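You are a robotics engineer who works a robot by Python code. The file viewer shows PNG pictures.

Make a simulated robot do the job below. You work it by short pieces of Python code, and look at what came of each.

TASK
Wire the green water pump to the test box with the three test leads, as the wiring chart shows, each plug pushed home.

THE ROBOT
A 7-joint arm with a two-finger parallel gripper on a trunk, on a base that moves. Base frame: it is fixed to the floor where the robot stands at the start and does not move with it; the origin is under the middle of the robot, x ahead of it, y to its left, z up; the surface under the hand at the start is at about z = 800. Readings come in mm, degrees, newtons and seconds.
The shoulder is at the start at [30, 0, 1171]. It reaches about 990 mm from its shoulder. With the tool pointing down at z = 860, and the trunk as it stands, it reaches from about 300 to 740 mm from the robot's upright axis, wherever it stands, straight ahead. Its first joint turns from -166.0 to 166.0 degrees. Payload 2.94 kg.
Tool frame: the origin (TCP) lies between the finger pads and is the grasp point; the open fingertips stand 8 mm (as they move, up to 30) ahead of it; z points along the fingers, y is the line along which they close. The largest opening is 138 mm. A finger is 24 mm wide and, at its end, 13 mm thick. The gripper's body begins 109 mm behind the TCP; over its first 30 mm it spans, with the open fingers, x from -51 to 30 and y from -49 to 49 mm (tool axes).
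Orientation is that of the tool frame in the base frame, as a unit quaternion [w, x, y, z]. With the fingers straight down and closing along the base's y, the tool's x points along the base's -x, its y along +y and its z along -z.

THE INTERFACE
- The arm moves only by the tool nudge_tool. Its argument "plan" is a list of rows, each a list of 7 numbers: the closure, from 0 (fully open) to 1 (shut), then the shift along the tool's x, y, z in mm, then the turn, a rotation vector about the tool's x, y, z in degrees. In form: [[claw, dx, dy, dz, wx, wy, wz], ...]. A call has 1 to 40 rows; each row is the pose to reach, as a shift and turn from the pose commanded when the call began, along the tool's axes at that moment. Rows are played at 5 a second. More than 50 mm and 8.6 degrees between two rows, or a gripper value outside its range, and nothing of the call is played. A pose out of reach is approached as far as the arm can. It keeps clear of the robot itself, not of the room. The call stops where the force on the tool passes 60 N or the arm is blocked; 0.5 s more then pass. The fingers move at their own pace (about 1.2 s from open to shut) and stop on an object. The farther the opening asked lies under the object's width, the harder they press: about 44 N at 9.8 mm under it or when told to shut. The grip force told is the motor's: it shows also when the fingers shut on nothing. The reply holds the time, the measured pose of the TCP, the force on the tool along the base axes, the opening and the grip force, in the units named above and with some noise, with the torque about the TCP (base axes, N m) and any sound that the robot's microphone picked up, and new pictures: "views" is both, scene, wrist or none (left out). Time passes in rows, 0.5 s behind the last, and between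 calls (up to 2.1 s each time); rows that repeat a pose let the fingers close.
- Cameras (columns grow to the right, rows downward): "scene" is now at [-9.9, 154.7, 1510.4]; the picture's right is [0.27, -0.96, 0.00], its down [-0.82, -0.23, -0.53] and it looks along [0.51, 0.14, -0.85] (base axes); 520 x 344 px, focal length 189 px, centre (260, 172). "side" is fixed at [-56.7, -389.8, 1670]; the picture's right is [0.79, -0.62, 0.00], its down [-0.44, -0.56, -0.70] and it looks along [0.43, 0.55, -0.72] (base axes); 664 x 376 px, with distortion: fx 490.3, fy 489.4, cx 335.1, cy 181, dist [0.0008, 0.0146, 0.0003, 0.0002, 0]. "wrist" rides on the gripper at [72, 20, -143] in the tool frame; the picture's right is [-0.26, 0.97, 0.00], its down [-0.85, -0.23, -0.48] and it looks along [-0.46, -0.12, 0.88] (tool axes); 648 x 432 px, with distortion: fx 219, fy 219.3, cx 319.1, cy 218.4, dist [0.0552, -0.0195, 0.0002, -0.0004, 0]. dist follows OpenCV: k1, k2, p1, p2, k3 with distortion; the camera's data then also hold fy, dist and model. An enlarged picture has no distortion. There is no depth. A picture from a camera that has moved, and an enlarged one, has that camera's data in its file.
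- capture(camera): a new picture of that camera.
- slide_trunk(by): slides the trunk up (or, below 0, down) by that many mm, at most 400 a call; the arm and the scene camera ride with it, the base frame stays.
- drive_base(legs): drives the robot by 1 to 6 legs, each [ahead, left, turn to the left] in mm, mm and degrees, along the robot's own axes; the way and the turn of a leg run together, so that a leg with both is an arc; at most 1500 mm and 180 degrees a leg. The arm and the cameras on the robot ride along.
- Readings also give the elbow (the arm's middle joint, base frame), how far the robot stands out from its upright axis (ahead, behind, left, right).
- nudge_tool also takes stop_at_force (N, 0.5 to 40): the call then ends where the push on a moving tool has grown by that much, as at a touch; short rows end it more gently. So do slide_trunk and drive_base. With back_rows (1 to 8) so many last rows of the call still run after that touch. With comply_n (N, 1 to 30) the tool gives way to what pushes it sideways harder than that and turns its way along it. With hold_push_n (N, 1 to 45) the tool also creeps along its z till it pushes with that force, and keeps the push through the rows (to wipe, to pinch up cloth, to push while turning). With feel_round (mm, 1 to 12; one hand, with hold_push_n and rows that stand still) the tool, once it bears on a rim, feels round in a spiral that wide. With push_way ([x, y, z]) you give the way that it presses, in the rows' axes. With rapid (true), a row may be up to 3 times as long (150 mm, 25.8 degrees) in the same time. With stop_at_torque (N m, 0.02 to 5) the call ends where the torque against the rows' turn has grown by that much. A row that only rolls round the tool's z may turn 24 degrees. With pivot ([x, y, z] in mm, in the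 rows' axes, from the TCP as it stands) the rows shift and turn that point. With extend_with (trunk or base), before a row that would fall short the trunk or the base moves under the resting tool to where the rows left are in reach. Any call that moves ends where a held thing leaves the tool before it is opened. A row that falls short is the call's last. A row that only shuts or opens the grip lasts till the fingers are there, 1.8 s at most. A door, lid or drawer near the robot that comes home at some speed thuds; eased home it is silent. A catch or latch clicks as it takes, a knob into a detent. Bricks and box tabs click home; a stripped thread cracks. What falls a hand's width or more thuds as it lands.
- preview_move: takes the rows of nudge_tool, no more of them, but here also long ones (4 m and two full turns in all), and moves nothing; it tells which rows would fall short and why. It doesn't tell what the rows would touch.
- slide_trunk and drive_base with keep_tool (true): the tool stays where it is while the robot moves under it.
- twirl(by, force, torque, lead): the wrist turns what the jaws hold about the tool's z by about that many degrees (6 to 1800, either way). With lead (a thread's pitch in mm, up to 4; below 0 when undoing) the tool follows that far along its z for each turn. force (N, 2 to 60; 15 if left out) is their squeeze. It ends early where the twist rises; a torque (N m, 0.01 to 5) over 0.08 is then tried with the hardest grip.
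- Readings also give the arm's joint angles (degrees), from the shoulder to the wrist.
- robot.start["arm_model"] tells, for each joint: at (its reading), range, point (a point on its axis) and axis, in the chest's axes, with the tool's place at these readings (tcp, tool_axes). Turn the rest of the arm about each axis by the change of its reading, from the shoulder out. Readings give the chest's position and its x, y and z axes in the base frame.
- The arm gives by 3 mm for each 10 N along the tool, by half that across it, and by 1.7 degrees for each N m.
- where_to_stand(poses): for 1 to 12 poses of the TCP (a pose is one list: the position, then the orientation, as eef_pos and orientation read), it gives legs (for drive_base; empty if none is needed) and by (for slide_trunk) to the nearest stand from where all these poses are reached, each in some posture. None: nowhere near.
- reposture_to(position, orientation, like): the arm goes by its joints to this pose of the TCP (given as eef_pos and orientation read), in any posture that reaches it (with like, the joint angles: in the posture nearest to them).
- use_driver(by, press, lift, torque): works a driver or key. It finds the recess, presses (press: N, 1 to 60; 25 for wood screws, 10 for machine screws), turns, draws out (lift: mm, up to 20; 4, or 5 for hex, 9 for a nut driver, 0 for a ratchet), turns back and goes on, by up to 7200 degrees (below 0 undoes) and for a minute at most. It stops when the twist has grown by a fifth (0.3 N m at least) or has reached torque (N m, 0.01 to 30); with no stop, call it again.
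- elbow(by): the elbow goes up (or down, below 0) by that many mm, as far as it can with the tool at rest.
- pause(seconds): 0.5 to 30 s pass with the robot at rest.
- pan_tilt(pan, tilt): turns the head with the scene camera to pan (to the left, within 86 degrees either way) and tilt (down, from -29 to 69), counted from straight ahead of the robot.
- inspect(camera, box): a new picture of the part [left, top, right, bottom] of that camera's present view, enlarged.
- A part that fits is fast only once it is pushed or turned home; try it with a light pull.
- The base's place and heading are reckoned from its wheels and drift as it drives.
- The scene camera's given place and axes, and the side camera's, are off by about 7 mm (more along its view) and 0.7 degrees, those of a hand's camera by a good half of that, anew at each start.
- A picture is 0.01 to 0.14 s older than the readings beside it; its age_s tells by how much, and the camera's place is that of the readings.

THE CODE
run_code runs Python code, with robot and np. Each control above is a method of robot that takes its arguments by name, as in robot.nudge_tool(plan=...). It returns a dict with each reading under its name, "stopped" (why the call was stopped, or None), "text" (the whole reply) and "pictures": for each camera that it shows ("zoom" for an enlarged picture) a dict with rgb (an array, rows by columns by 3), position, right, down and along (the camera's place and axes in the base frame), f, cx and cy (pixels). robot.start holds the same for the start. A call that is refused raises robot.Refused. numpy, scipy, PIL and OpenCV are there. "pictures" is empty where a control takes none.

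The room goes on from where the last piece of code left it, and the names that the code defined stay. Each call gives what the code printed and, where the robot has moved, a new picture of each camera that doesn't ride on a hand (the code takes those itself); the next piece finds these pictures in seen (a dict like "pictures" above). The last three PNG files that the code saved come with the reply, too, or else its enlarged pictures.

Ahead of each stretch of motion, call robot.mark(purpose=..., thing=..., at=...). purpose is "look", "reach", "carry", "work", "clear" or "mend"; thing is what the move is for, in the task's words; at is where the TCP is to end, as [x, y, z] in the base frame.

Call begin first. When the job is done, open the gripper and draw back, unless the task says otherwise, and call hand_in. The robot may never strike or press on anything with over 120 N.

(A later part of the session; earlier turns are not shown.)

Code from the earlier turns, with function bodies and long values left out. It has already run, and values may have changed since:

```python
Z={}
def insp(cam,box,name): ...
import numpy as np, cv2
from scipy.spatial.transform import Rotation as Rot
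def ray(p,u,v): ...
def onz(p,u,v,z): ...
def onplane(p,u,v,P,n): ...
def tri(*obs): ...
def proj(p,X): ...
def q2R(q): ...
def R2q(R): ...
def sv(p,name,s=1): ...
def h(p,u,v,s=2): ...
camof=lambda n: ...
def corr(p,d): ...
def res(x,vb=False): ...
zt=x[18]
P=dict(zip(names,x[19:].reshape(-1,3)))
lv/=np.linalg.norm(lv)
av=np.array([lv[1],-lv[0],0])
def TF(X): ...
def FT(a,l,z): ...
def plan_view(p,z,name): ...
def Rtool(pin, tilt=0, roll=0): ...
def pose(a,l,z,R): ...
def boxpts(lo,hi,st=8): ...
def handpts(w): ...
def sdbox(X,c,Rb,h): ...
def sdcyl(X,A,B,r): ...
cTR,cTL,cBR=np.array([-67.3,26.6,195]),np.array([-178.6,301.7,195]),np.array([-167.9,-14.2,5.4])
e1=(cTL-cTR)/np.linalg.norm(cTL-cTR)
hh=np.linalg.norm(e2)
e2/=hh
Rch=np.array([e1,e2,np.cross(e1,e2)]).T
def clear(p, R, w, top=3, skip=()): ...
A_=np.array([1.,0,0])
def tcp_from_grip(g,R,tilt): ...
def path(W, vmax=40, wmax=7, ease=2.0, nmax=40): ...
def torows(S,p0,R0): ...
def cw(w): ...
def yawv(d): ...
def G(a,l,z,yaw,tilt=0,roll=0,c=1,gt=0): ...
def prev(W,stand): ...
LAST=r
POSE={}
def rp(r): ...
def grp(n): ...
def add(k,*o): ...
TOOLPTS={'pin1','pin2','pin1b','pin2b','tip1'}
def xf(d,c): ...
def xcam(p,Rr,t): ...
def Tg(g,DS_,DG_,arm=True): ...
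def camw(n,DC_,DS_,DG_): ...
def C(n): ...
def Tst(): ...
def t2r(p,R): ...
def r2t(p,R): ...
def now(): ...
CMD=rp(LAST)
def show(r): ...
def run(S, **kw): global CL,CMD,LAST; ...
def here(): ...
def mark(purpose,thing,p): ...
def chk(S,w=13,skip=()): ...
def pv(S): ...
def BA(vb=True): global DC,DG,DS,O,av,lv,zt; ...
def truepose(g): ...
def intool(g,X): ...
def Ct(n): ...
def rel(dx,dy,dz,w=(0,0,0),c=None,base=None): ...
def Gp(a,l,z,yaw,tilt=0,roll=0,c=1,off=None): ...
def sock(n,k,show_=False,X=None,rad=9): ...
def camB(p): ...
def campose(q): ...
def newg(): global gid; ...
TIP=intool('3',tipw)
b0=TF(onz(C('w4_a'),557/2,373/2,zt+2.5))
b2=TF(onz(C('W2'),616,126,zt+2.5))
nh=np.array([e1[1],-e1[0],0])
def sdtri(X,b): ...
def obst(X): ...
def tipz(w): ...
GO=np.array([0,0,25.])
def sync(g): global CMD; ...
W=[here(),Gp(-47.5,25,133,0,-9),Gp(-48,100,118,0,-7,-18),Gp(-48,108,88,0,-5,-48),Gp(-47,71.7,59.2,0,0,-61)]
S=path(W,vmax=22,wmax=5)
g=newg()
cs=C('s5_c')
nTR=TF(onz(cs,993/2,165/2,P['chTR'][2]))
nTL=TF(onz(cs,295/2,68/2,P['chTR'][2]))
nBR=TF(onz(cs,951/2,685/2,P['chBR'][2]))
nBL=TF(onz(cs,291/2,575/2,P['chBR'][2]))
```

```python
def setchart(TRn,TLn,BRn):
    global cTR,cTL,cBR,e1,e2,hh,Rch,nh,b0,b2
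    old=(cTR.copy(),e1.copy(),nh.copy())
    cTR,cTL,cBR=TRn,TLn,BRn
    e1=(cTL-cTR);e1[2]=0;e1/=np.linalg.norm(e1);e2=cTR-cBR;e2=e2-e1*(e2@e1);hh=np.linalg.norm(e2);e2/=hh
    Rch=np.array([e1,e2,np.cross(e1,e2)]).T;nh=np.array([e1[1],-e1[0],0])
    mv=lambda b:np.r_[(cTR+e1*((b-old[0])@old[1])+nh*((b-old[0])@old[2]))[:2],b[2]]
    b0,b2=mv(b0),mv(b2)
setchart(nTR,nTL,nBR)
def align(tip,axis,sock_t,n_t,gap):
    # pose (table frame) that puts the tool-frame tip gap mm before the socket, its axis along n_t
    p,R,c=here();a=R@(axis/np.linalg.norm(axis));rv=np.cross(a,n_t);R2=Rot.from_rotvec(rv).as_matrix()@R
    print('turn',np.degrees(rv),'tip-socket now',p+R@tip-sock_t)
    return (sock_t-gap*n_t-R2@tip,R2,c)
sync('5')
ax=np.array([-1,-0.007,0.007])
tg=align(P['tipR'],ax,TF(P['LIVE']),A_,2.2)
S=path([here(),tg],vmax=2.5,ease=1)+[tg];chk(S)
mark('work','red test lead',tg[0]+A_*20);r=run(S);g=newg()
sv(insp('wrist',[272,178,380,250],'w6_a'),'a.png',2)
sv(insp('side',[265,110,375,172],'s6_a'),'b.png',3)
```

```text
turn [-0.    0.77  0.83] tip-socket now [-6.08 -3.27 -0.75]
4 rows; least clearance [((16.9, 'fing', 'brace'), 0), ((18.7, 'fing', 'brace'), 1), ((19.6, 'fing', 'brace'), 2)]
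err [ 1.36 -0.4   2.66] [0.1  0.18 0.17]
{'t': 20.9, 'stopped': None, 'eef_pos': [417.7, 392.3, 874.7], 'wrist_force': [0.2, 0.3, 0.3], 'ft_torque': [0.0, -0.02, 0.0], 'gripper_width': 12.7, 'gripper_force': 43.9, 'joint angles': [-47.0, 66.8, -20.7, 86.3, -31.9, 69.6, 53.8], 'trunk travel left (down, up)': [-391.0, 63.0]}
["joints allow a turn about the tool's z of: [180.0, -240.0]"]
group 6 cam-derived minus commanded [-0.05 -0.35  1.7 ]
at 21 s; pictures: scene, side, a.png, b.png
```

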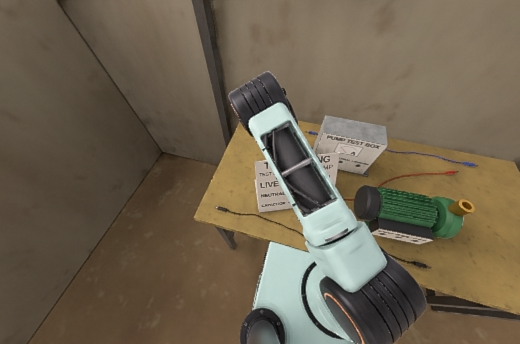

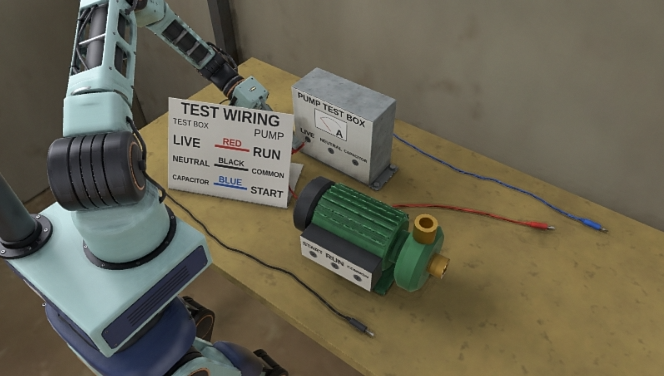

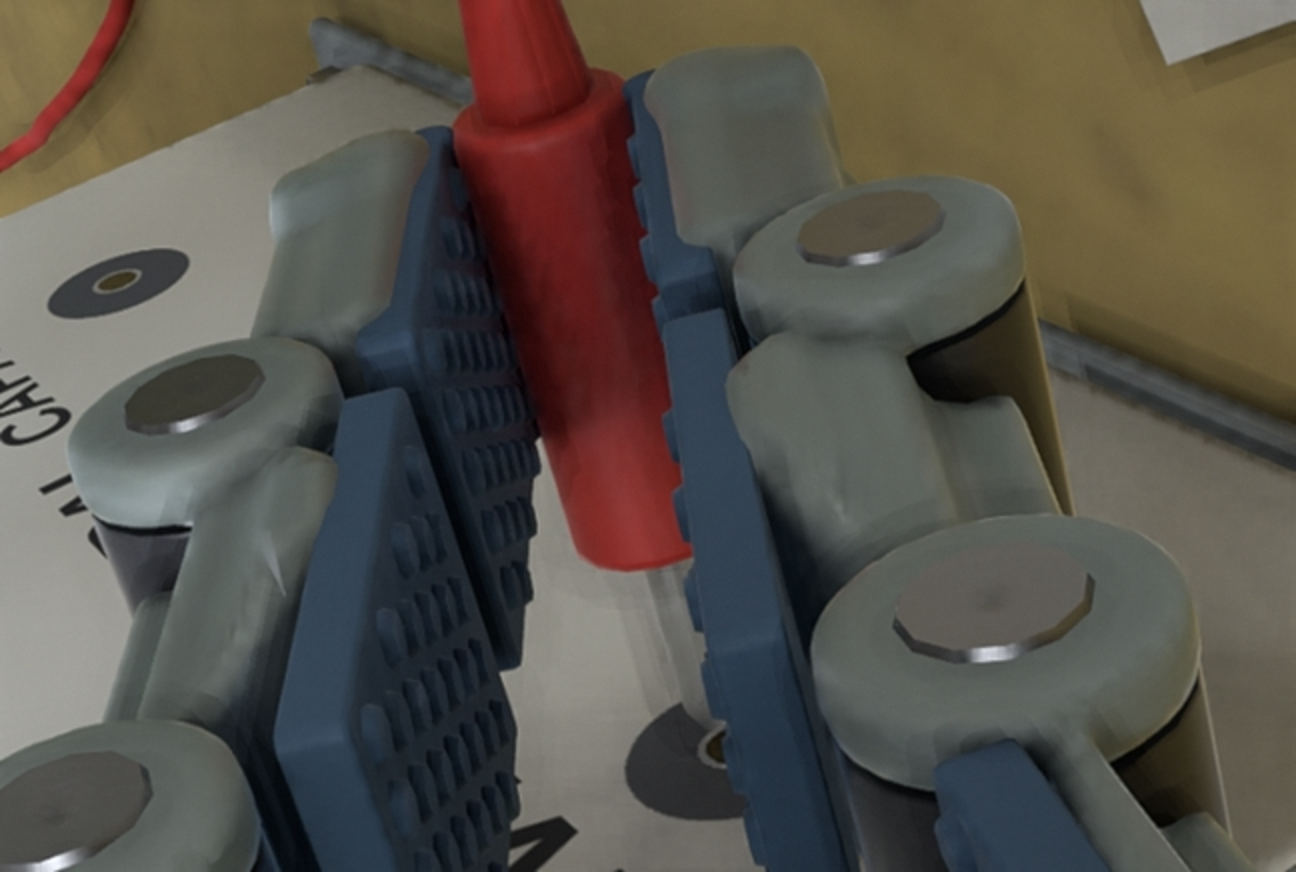

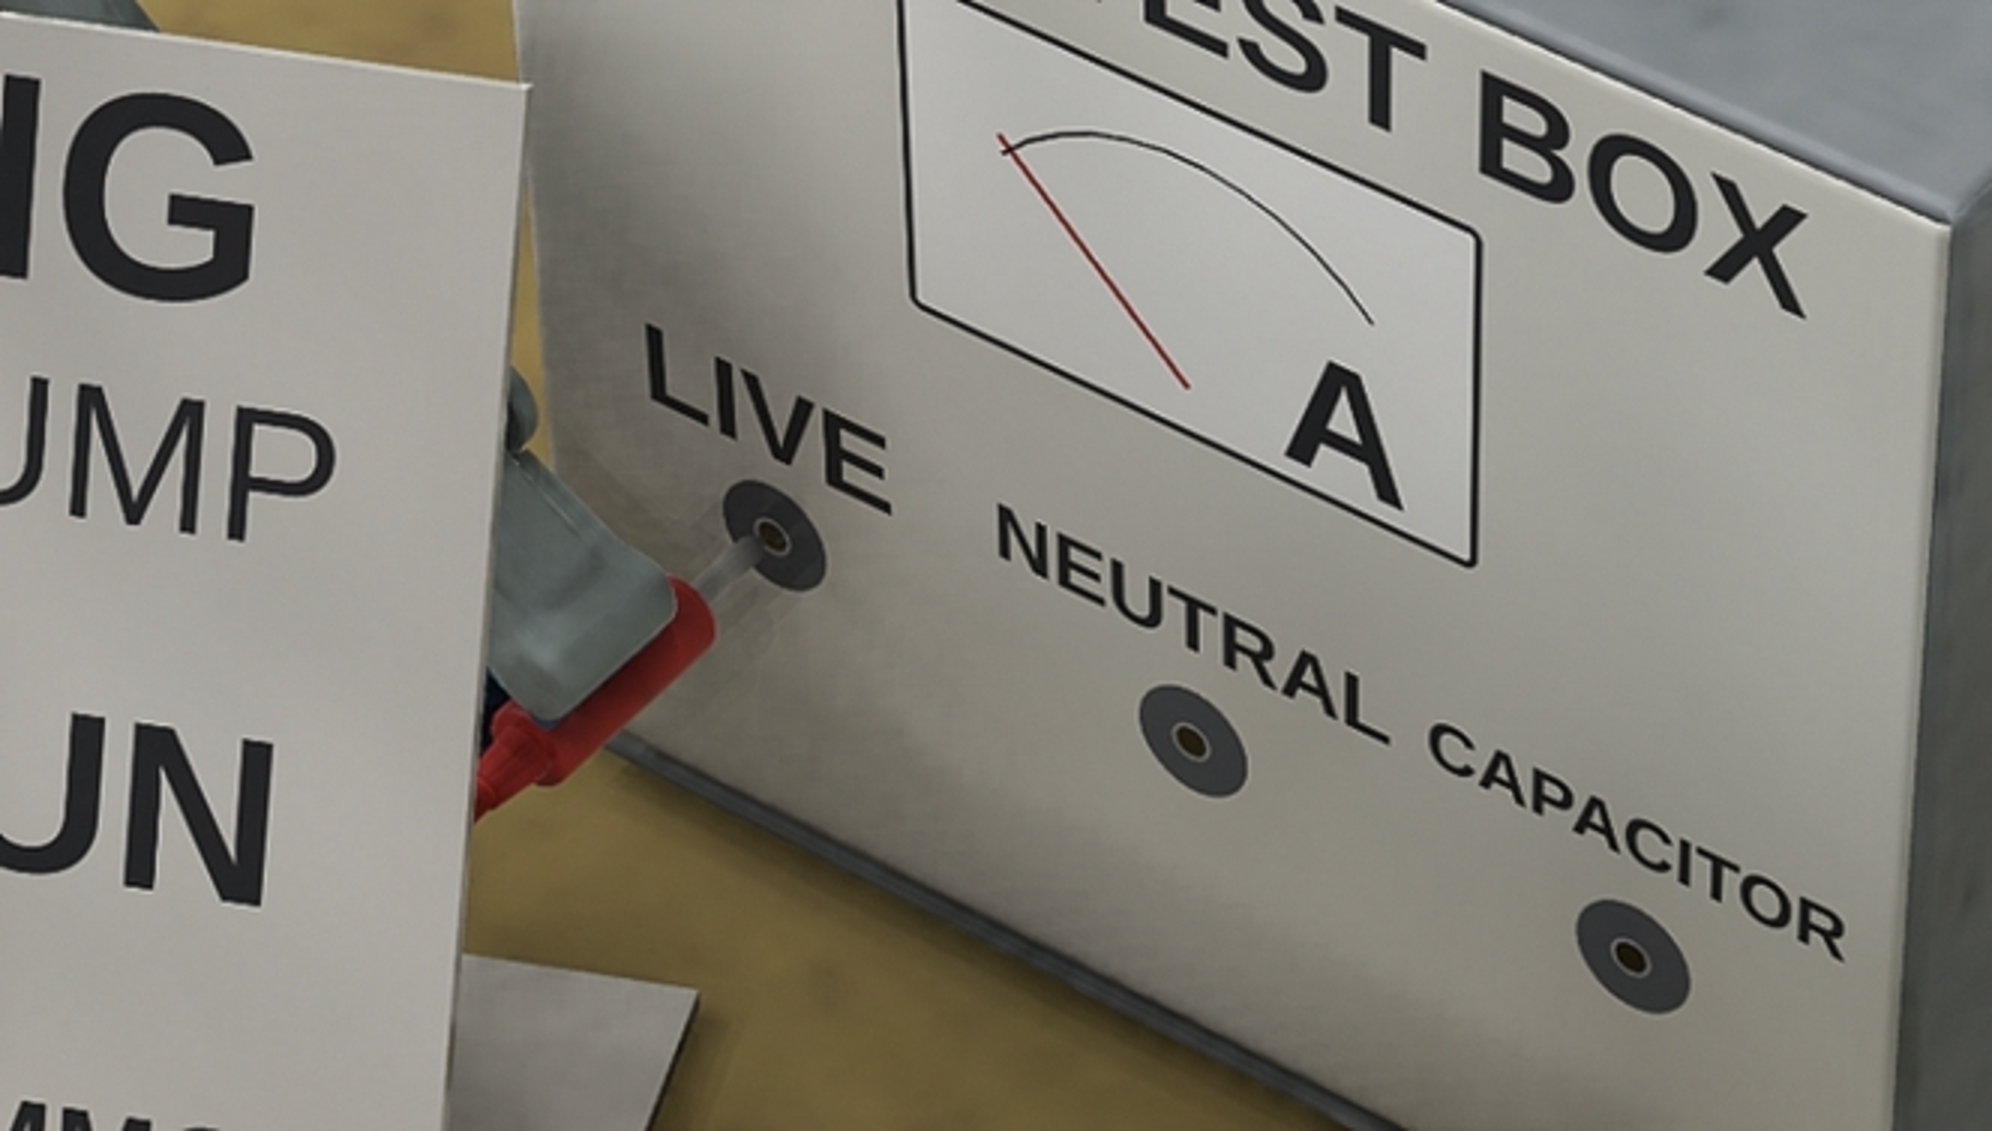

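```python
def push(n_t,dist,lat=np.zeros(3),step=1.5,F=18):
    p,R,c=here();k=int(np.ceil(abs(dist)/step))
    S=[(p+lat+n_t*dist*(i+1)/k,R,c) for i in range(k)];S+=[S[-1]]*2
    p0=rp(LAST)[0];r=run(S,stop_at_force=F) if F else run(S)
    B=np.array([av,lv,[0,0,1]]);print('moved',B@(rp(r)[0]-p0),'force',B@np.array(r.get('mean force',r['wrist_force'])));return r
r=push(A_,22,lat=here()[1][:,2]*.6)
g=newg()
sv(insp('wrist',[272,178,380,250],'w7_a'),'a.png',2)
sv(insp('side',[265,110,375,172],'s7_a'),'b.png',2)
```

```text
err [-5.32 -0.23  1.06] [-0.12  0.36 -0.62]
{'t': 24.5, 'stopped': None, 'eef_pos': [432.3, 398.1, 872.8], 'wrist_force': [-11.4, -1.9, 0.3], 'ft_torque': [-0.03, 0.08, -0.22], 'gripper_width': 12.7, 'gripper_force': 43.4, 'joint angles': [-45.1, 68.9, -20.6, 81.2, -31.4, 71.9, 51.4], 'trunk travel left (down, up)': [-391.0, 63.0]}
['mean force: [-11.03, -1.8, 0.99]', "joints allow a turn about the tool's z of: [170.0, -240.0]"]
moved [15.62  1.67 -1.9 ] force [-11.11   1.22   0.99]
group 7 cam-derived minus commanded [-4.49  0.78 -0.87]
at 25 s; pictures: scene, side, a.png, b.png
```

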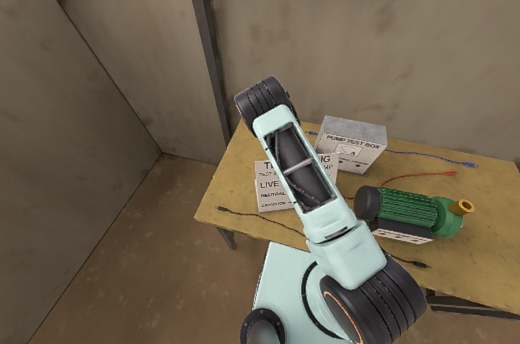

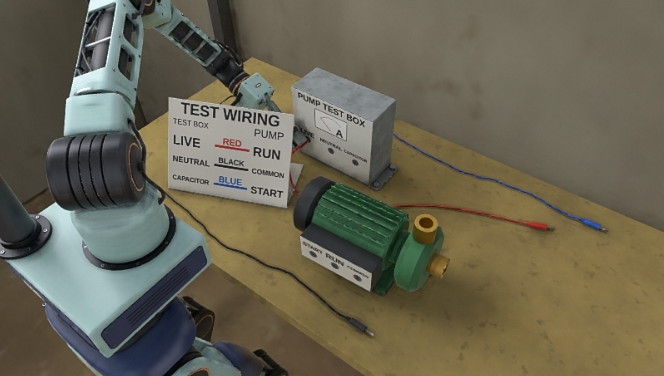

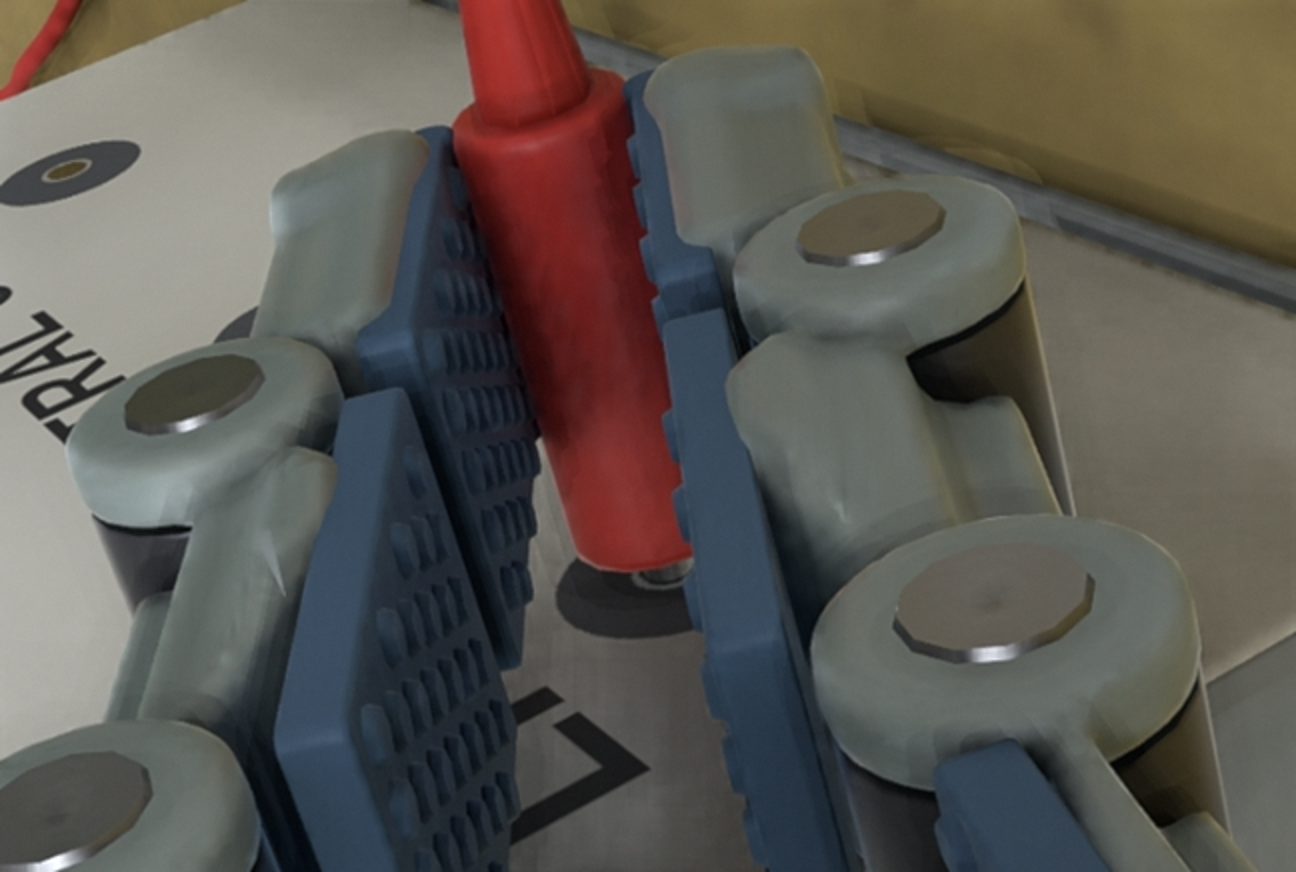

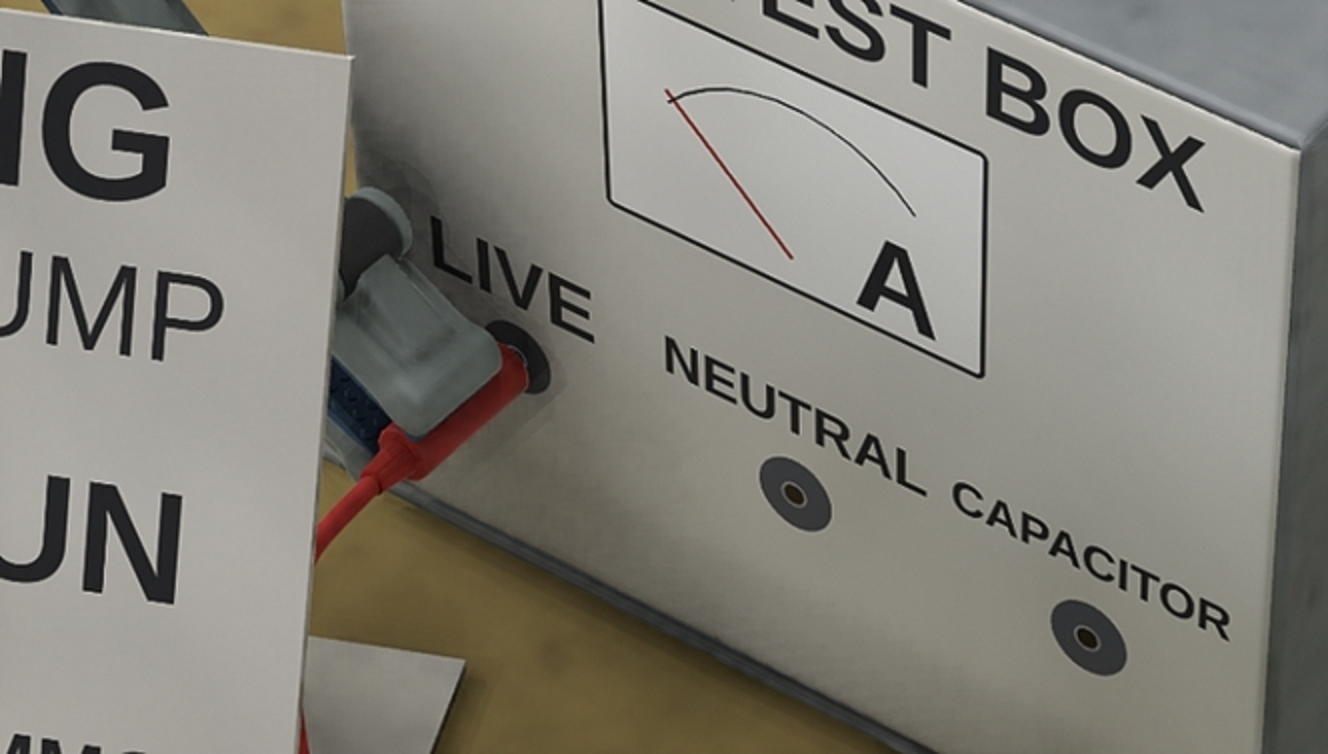

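```python
ct=Ct('w7_a');AX=(P['tipR']-P['rearR'])/np.linalg.norm(P['tipR']-P['rearR'])
def along(n,u,v,tip,ax):
    o,d=ray(Ct(n),u,v);M=np.c_[ax,-d];s=np.linalg.lstsq(M,o-tip,rcond=None)[0];return s[0],np.linalg.norm(M@s-(o-tip))
print('socket along pin (mm from tip)',along('w7_a',664/2,576/2,P['tipR'],AX))
r=push(A_,8,step=1.0,F=12)
g=newg()
sv(insp('wrist',[272,178,380,250],'w8_a'),'a.png',2)
sv(insp('side',[265,110,375,172],'s8_a'),'b.png',2)
```

```text
socket along pin (mm from tip) (np.float64(-13.922195291145924), np.float64(0.4891118323802996))
err [-8.   -2.35  1.06] [-0.17  0.69 -0.95]
{'t': 26.7, 'stopped': None, 'eef_pos': [437.3, 398.2, 872.8], 'wrist_force': [-17.9, -2.7, -1.5], 'ft_torque': [0.03, 0.2, -0.34], 'gripper_width': 12.7, 'gripper_force': 43.8, 'joint angles': [-44.4, 69.4, -20.5, 79.7, -31.1, 72.7, 50.6], 'trunk travel left (down, up)': [-391.0, 63.0]}
['mean force: [-17.58, -2.92, -1.02]', "joints allow a turn about the tool's z of: [170.0, -240.0]", 'heard: snap']
moved [ 4.84 -1.24  0.  ] force [-17.72   1.9   -1.02]
group 8 cam-derived minus commanded [-7.92 -1.1   1.11]
at 27 s; pictures: scene, side, a.png, b.png
```

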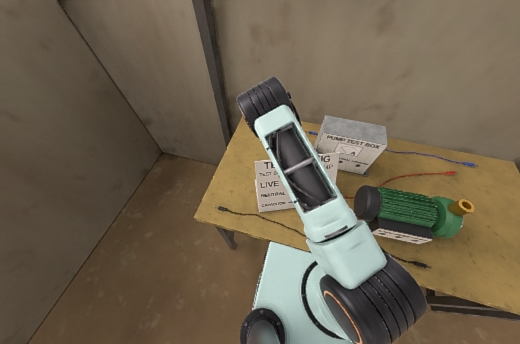

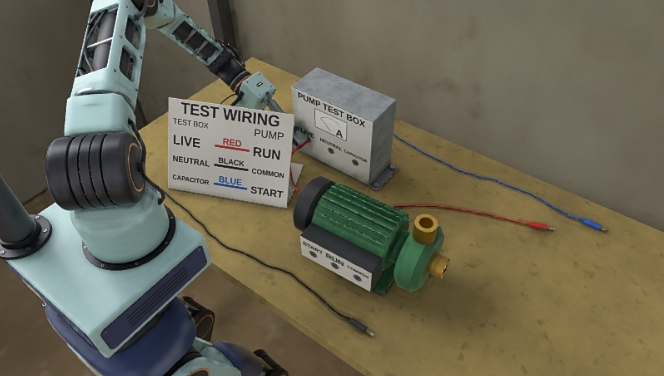

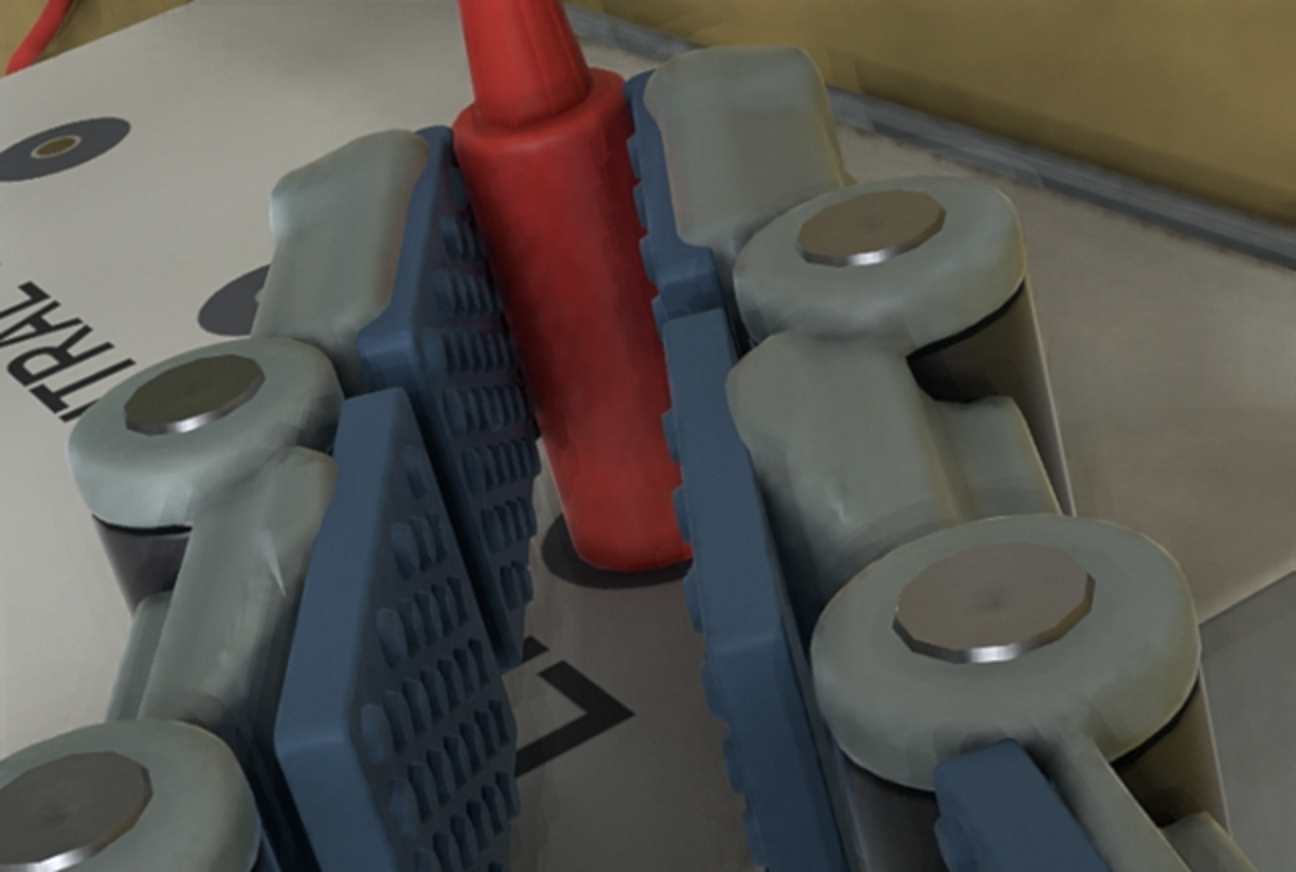

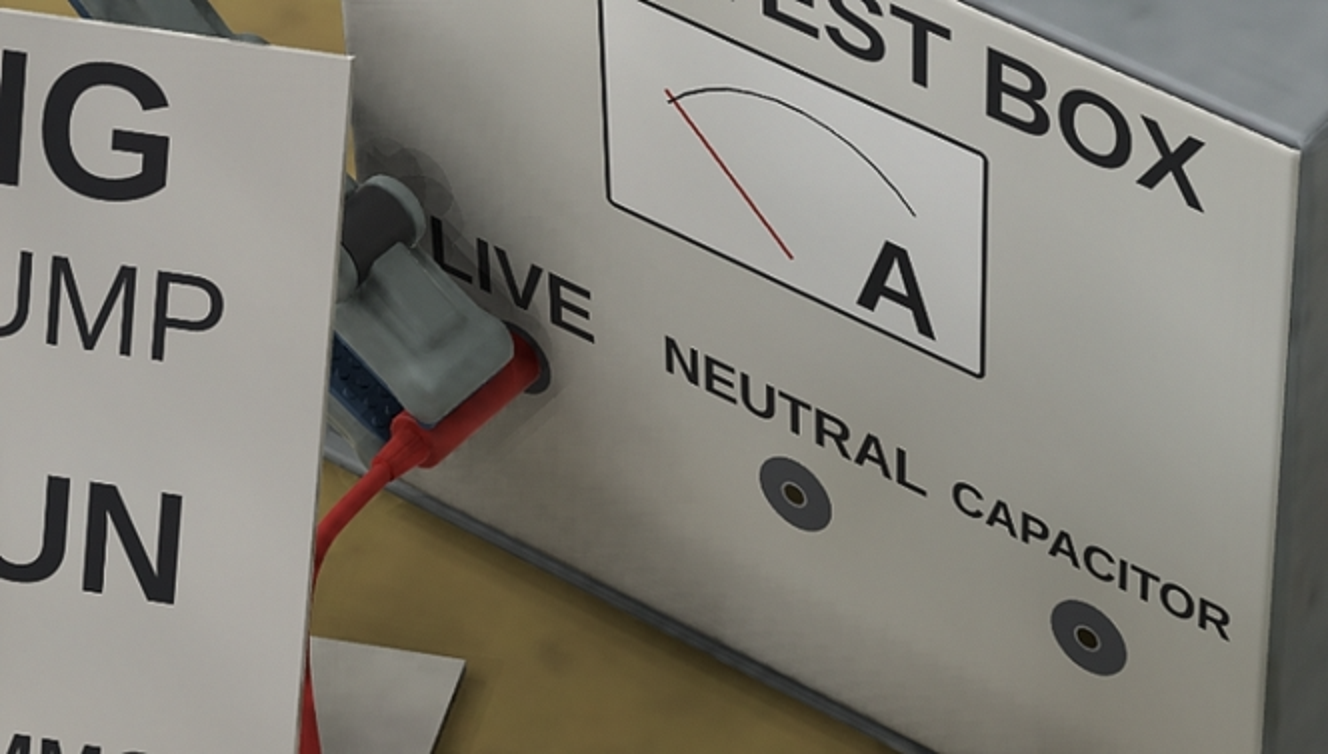

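```python
r=push(A_,-9.6,step=2.5,F=None)
g=newg()
sv(insp('side',[265,110,375,172],'s9_a'),'b.png',2)
```

```text
err [0.32 0.92 0.96] [0.08 0.34 0.21]
{'t': 28.0, 'stopped': None, 'eef_pos': [436.4, 398.8, 872.7], 'wrist_force': [1.0, 1.0, -3.9], 'ft_torque': [0.09, 0.05, 0.0], 'gripper_width': 12.7, 'gripper_force': 43.3, 'joint angles': [-45.2, 68.5, -20.8, 81.7, -31.9, 71.0, 51.5], 'trunk travel left (down, up)': [-391.0, 63.0]}
['mean force: [0.49, 1.32, -3.47]', "joints allow a turn about the tool's z of: [170.0, -240.0]"]
moved [-0.71  0.82 -0.1 ] force [ 0.83  1.14 -3.47]
group 9 cam-derived minus commanded [0.08 1.53 0.62]
at 28 s; pictures: scene, side, b.png
```

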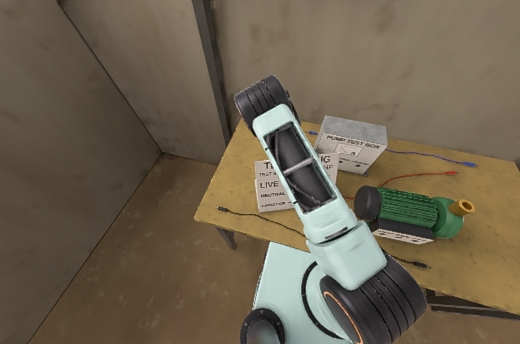

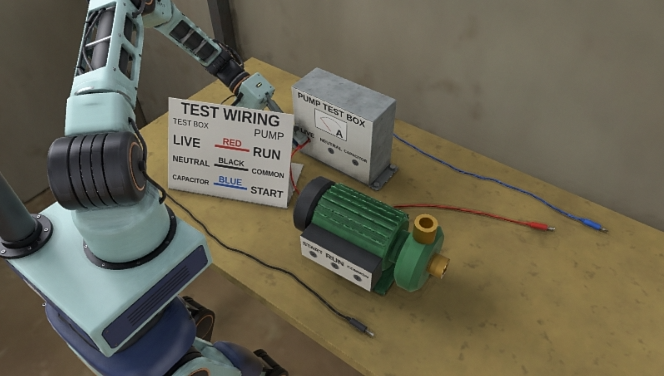

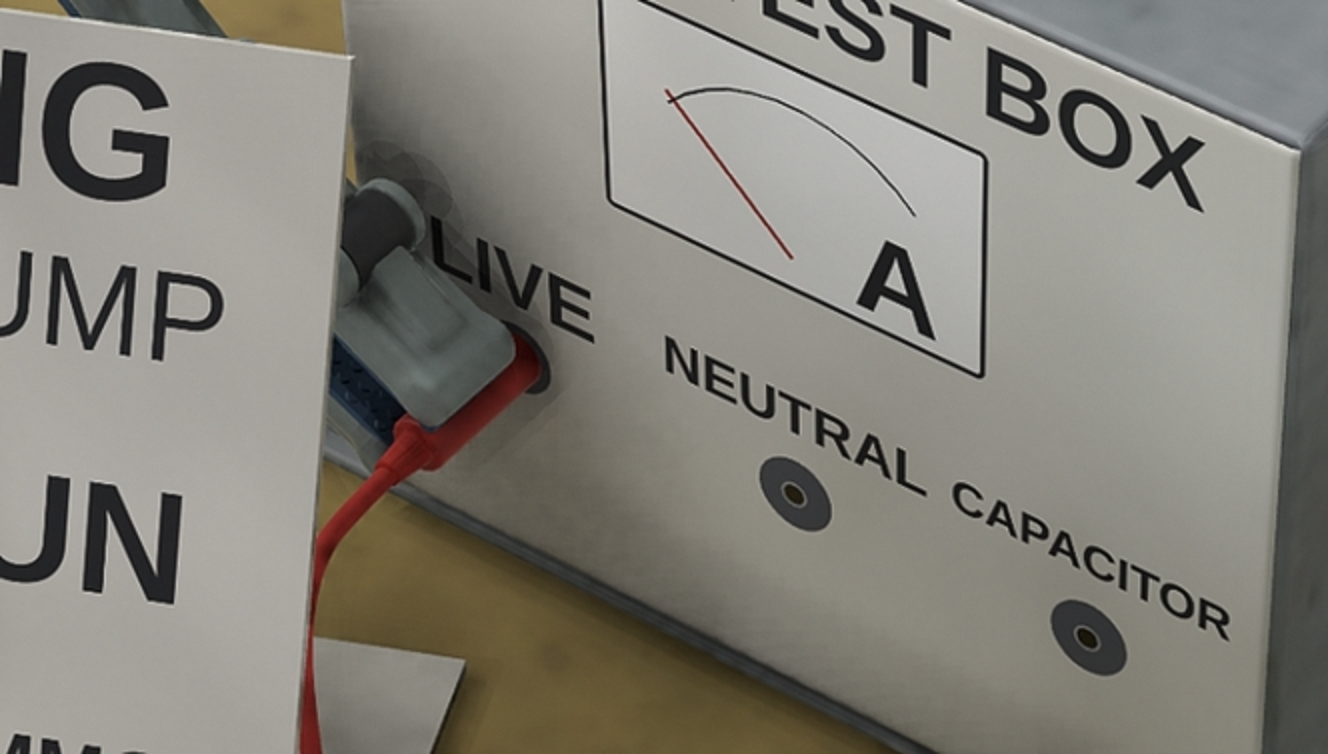

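```python
r=push(A_,-2.2,step=1.2,F=None)
g=newg()
sv(insp('side',[265,110,375,172],'s10_a'),'b.png',2)
```

```text
err [2.33 1.33 0.96] [0.17 0.41 0.32]
{'t': 28.9, 'stopped': None, 'eef_pos': [436.3, 398.6, 872.7], 'wrist_force': [3.7, 2.0, -3.5], 'ft_torque': [0.09, 0.09, 0.06], 'gripper_width': 12.7, 'gripper_force': 43.5, 'joint angles': [-45.4, 68.4, -20.8, 82.1, -32.0, 70.8, 51.6], 'trunk travel left (down, up)': [-391.0, 63.0]}
['mean force: [4.05, 2.23, -4.23]', "joints allow a turn about the tool's z of: [170.0, -240.0]"]
moved [-0.15 -0.17  0.  ] force [ 4.5   1.06 -4.23]
group 10 cam-derived minus commanded [ 1.86  1.92 -0.3 ]
at 29 s; pictures: scene, side, b.png
```

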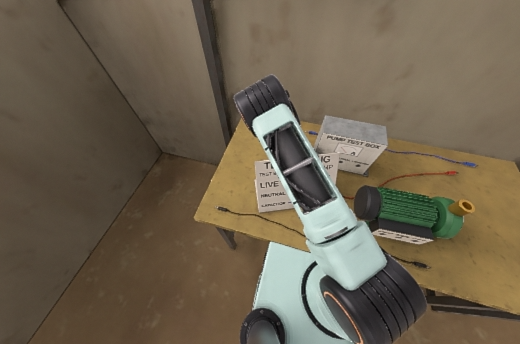

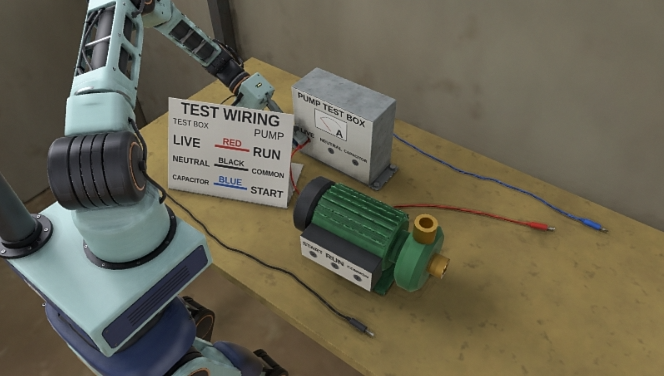

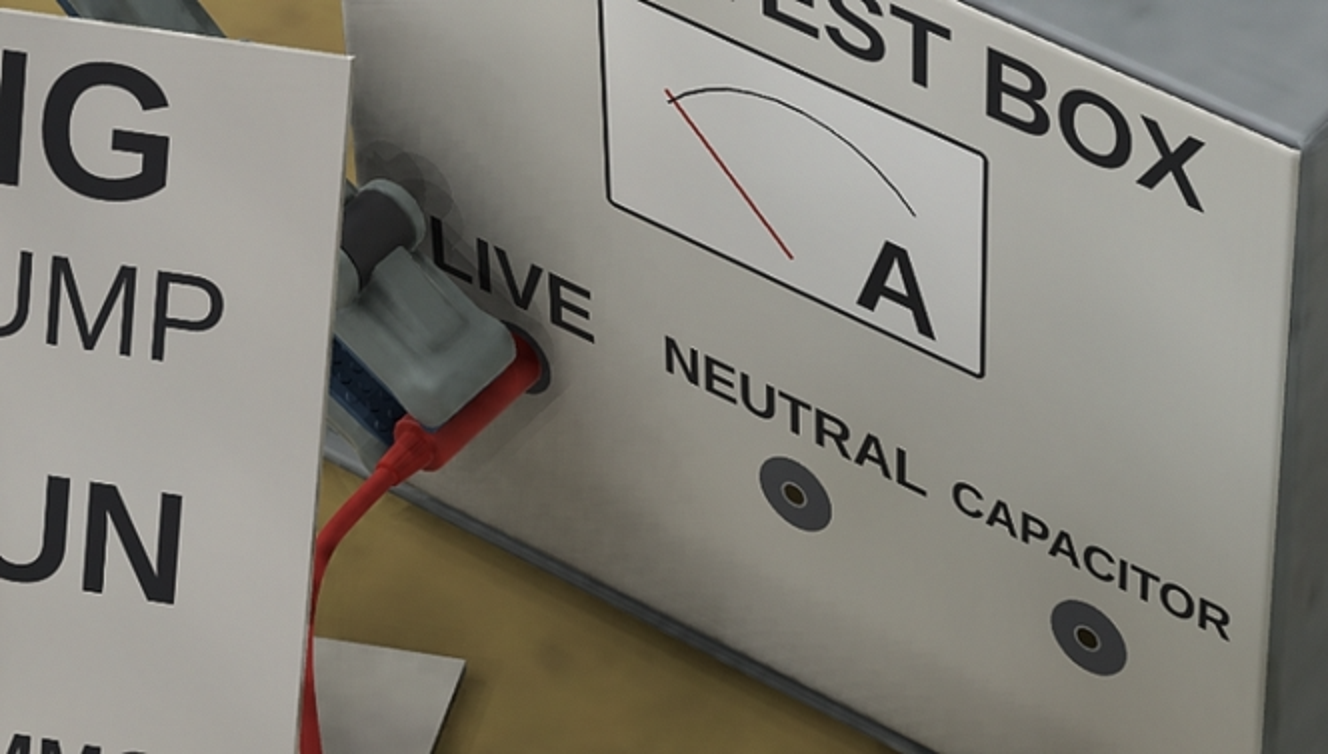

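```python
c5=C('W5');bw=FT(*b0);n_=e1[0]*av+e1[1]*lv
foot=onz(c5,821/2,315/2,zt+2.5);print('foot',TF(foot),b0)
print('apex',TF(onplane(c5,283/2,320/2,foot,n_)),'base corner',TF(onz(c5,744/2,373/2,zt+2.5)))
pp,RR=r2t(*POSE['10']);CMD_keep=CMD
cB=cw(34)
h0=here()
p1=(h0[0]+A_*2,h0[1],cB)
t=15
GB=np.array([0,0,27.])
W=[p1,rel(0,0,-45,c=cB,base=p1),Gp(-5,190,140,8,0,-48,c=cB),Gp(70,205,190,45,4,-22,c=cB),Gp(170,160,150,82,10,-3,c=cB),Gp(189.5,128,55,90,t,0,c=cB,off=GB)]
S=path(W,vmax=30,wmax=7);chk(S,34);pv(S)
for p,R,c in S: print((p+R@GO).round(0),clear(p,R,34,3))
print(TF(P['bLf']),TF(P['bLr']),TF(P['bL']))
```

```text
foot [-65.56 114.92   2.5 ] [-64.94 113.75   2.5 ]
apex [-115.65   93.34  148.13] base corner [-33.9   67.31   2.5 ]
24 rows; least clearance [((8.6, 'fing', 'box'), 0), ((8.8, 'fing', 'box'), 1), ((10.2, 'fing', 'box'), 2)]
every row is in reach
[-23.  80.  63.] [(8.6, 'fing', 'box'), (34.9, 'fing', 'table'), (38.1, 'fing', 'brace')]
[-23.  99.  73.] [(8.8, 'fing', 'box'), (40.3, 'cam', 'chart'), (40.8, 'fing', 'brace')]
[-22. 123.  89.] [(10.2, 'fing', 'box'), (40.1, 'cam', 'chart'), (53.5, 'fing', 'brace')]
[-19. 148. 104.] [(17.7, 'fing', 'box'), (42.5, 'cam', 'chart'), (74.7, 'fing', 'brace')]
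[-14. 171. 121.] [(38.8, 'fing', 'box'), (55.6, 'cam', 'chart'), (87.2, 'fing', 'chart')]
[ -6. 189. 138.] [(54.3, 'fing', 'box'), (71.5, 'cam', 'chart'), (97.4, 'fing', 'chart')]
[  4. 192. 152.] [(53.3, 'fing', 'box'), (80.5, 'cam', 'chart'), (107.0, 'fing', 'chart')]
[ 14. 194. 163.] [(53.8, 'fing', 'box'), (88.9, 'cam', 'chart'), (107.3, 'cam', 'brace')]
[ 24. 196. 172.] [(54.7, 'fing', 'box'), (98.9, 'cam', 'chart'), (110.3, 'cam', 'brace')]
[ 35. 199. 179.] [(56.1, 'fing', 'box'), (109.2, 'cam', 'chart'), (112.9, 'cam', 'brace')]
[ 45. 201. 185.] [(58.0, 'fing', 'box'), (119.0, 'cam', 'brace'), (119.0, 'cam', 'chart')]
[ 57. 203. 189.] [(60.3, 'fing', 'box'), (128.0, 'cam', 'chart'), (131.7, 'cam', 'brace')]
[ 69. 205. 190.] [(63.0, 'fing', 'box'), (136.0, 'cam', 'chart'), (142.8, 'cam', 'brace')]
[ 83. 205. 189.] [(63.3, 'fing', 'box'), (135.5, 'cam', 'box'), (140.4, 'body', 'box')]
[ 98. 201. 186.] [(62.2, 'fing', 'box'), (126.3, 'cam', 'box'), (132.2, 'body', 'box')]
[114. 195. 181.] [(65.2, 'fing', 'box'), (117.9, 'cam', 'box'), (122.3, 'body', 'box')]
[131. 187. 175.] [(66.3, 'fing', 'box'), (110.3, 'cam', 'box'), (110.7, 'body', 'box')]
[147. 178. 168.] [(57.4, 'fing', 'box'), (96.9, 'body', 'box'), (103.7, 'cam', 'box')]
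[163. 166. 157.] [(43.7, 'fing', 'box'), (81.2, 'body', 'box'), (92.8, 'cam', 'box')]
[176. 153. 138.] [(36.2, 'fing', 'box'), (63.6, 'body', 'box'), (73.6, 'cam', 'box')]
[183. 144. 112.] [(40.4, 'fing', 'box'), (46.1, 'body', 'box'), (54.5, 'cam', 'box')]
[187. 135.  84.] [(39.1, 'body', 'box'), (45.1, 'cam', 'box'), (46.5, 'fing', 'box')]
[189. 129.  64.] [(42.2, 'body', 'box'), (45.5, 'cam', 'box'), (49.4, 'fing', 'box')]
[190. 127.  57.] [(43.1, 'body', 'box'), (45.4, 'cam', 'box'), (50.0, 'fing', 'table')]
[190.6  148.78   6.46] [190.51 115.29   6.53] [190.59 166.65   6.46]
at 29 s; pictures: scene, side
```

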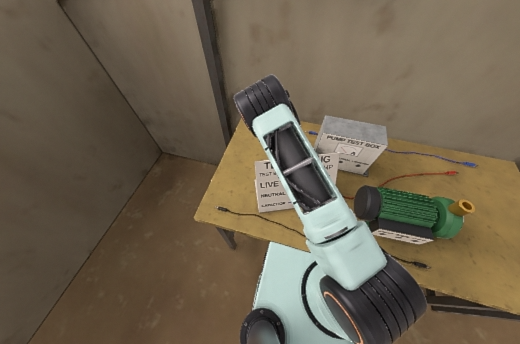

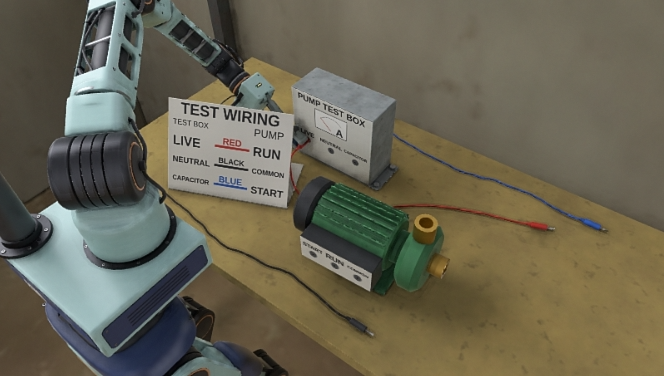

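```python
t=12;GB=np.array([0,0,26.])
S1=[(h0[0]+A_*1.8,h0[1],1.0),p1,p1]+path([p1,rel(0,0,-40,c=cB,base=p1)],vmax=25,ease=1)
W=[p1,rel(0,0,-45,c=cB,base=p1),Gp(-5,190,140,8,0,-48,c=cB),Gp(70,205,190,45,3,-22,c=cB),Gp(170,160,150,82,8,-3,c=cB),Gp(190.5,126,52,90,t,0,c=cB,off=GB)]
S=[(p1[0],p1[1],1.0),p1,p1]+path(W,vmax=30,wmax=7)
mark('clear','red test lead',W[2][0])
r=run(S[:9])
mark('reach','blue test lead',W[-1][0])
r=run(path([here()]+W[3:],vmax=32,wmax=7.5))
g=newg()
sv(Z['W'+g],'a.png',2)
sv(insp('wrist',[262,155,382,235],'w%s_a'%g),'b.png',2)
sv(insp('side',[250,60,420,215],'s%s_a'%g),'c.png',2)
```

```text
err [-0.08 -2.51  3.48] [0.01 0.26 0.19]
{'t': 31.8, 'stopped': None, 'eef_pos': [418.1, 507.9, 958.1], 'wrist_force': [1.3, -1.2, -0.2], 'ft_torque': [0.01, 0.02, -0.03], 'gripper_width': 34.3, 'gripper_force': 0.0, 'joint angles': [-48.2, 55.8, -16.1, 78.4, -29.1, 75.1, 42.6], 'trunk travel left (down, up)': [-391.0, 63.0]}
["joints allow a turn about the tool's z of: [180.0, -230.0]"]
err [-1.92 -1.    0.78] [ 0.06  0.03 -0.07]
{'t': 35.8, 'stopped': None, 'eef_pos': [631.7, 480.8, 877.9], 'wrist_force': [0.4, -0.3, 0.7], 'ft_torque': [0.02, 0.01, 0.03], 'gripper_width': 34.3, 'gripper_force': 0.1, 'joint angles': [5.9, 74.5, 24.0, 39.2, -11.9, 68.0, -84.9], 'trunk travel left (down, up)': [-391.0, 63.0]}
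["joints allow a turn about the tool's z of: [270.0, -90.0]"]
group 11 cam-derived minus commanded [-0.06 -1.19  0.12]
at 36 s; pictures: scene, side, a.png, b.png, c.png
```

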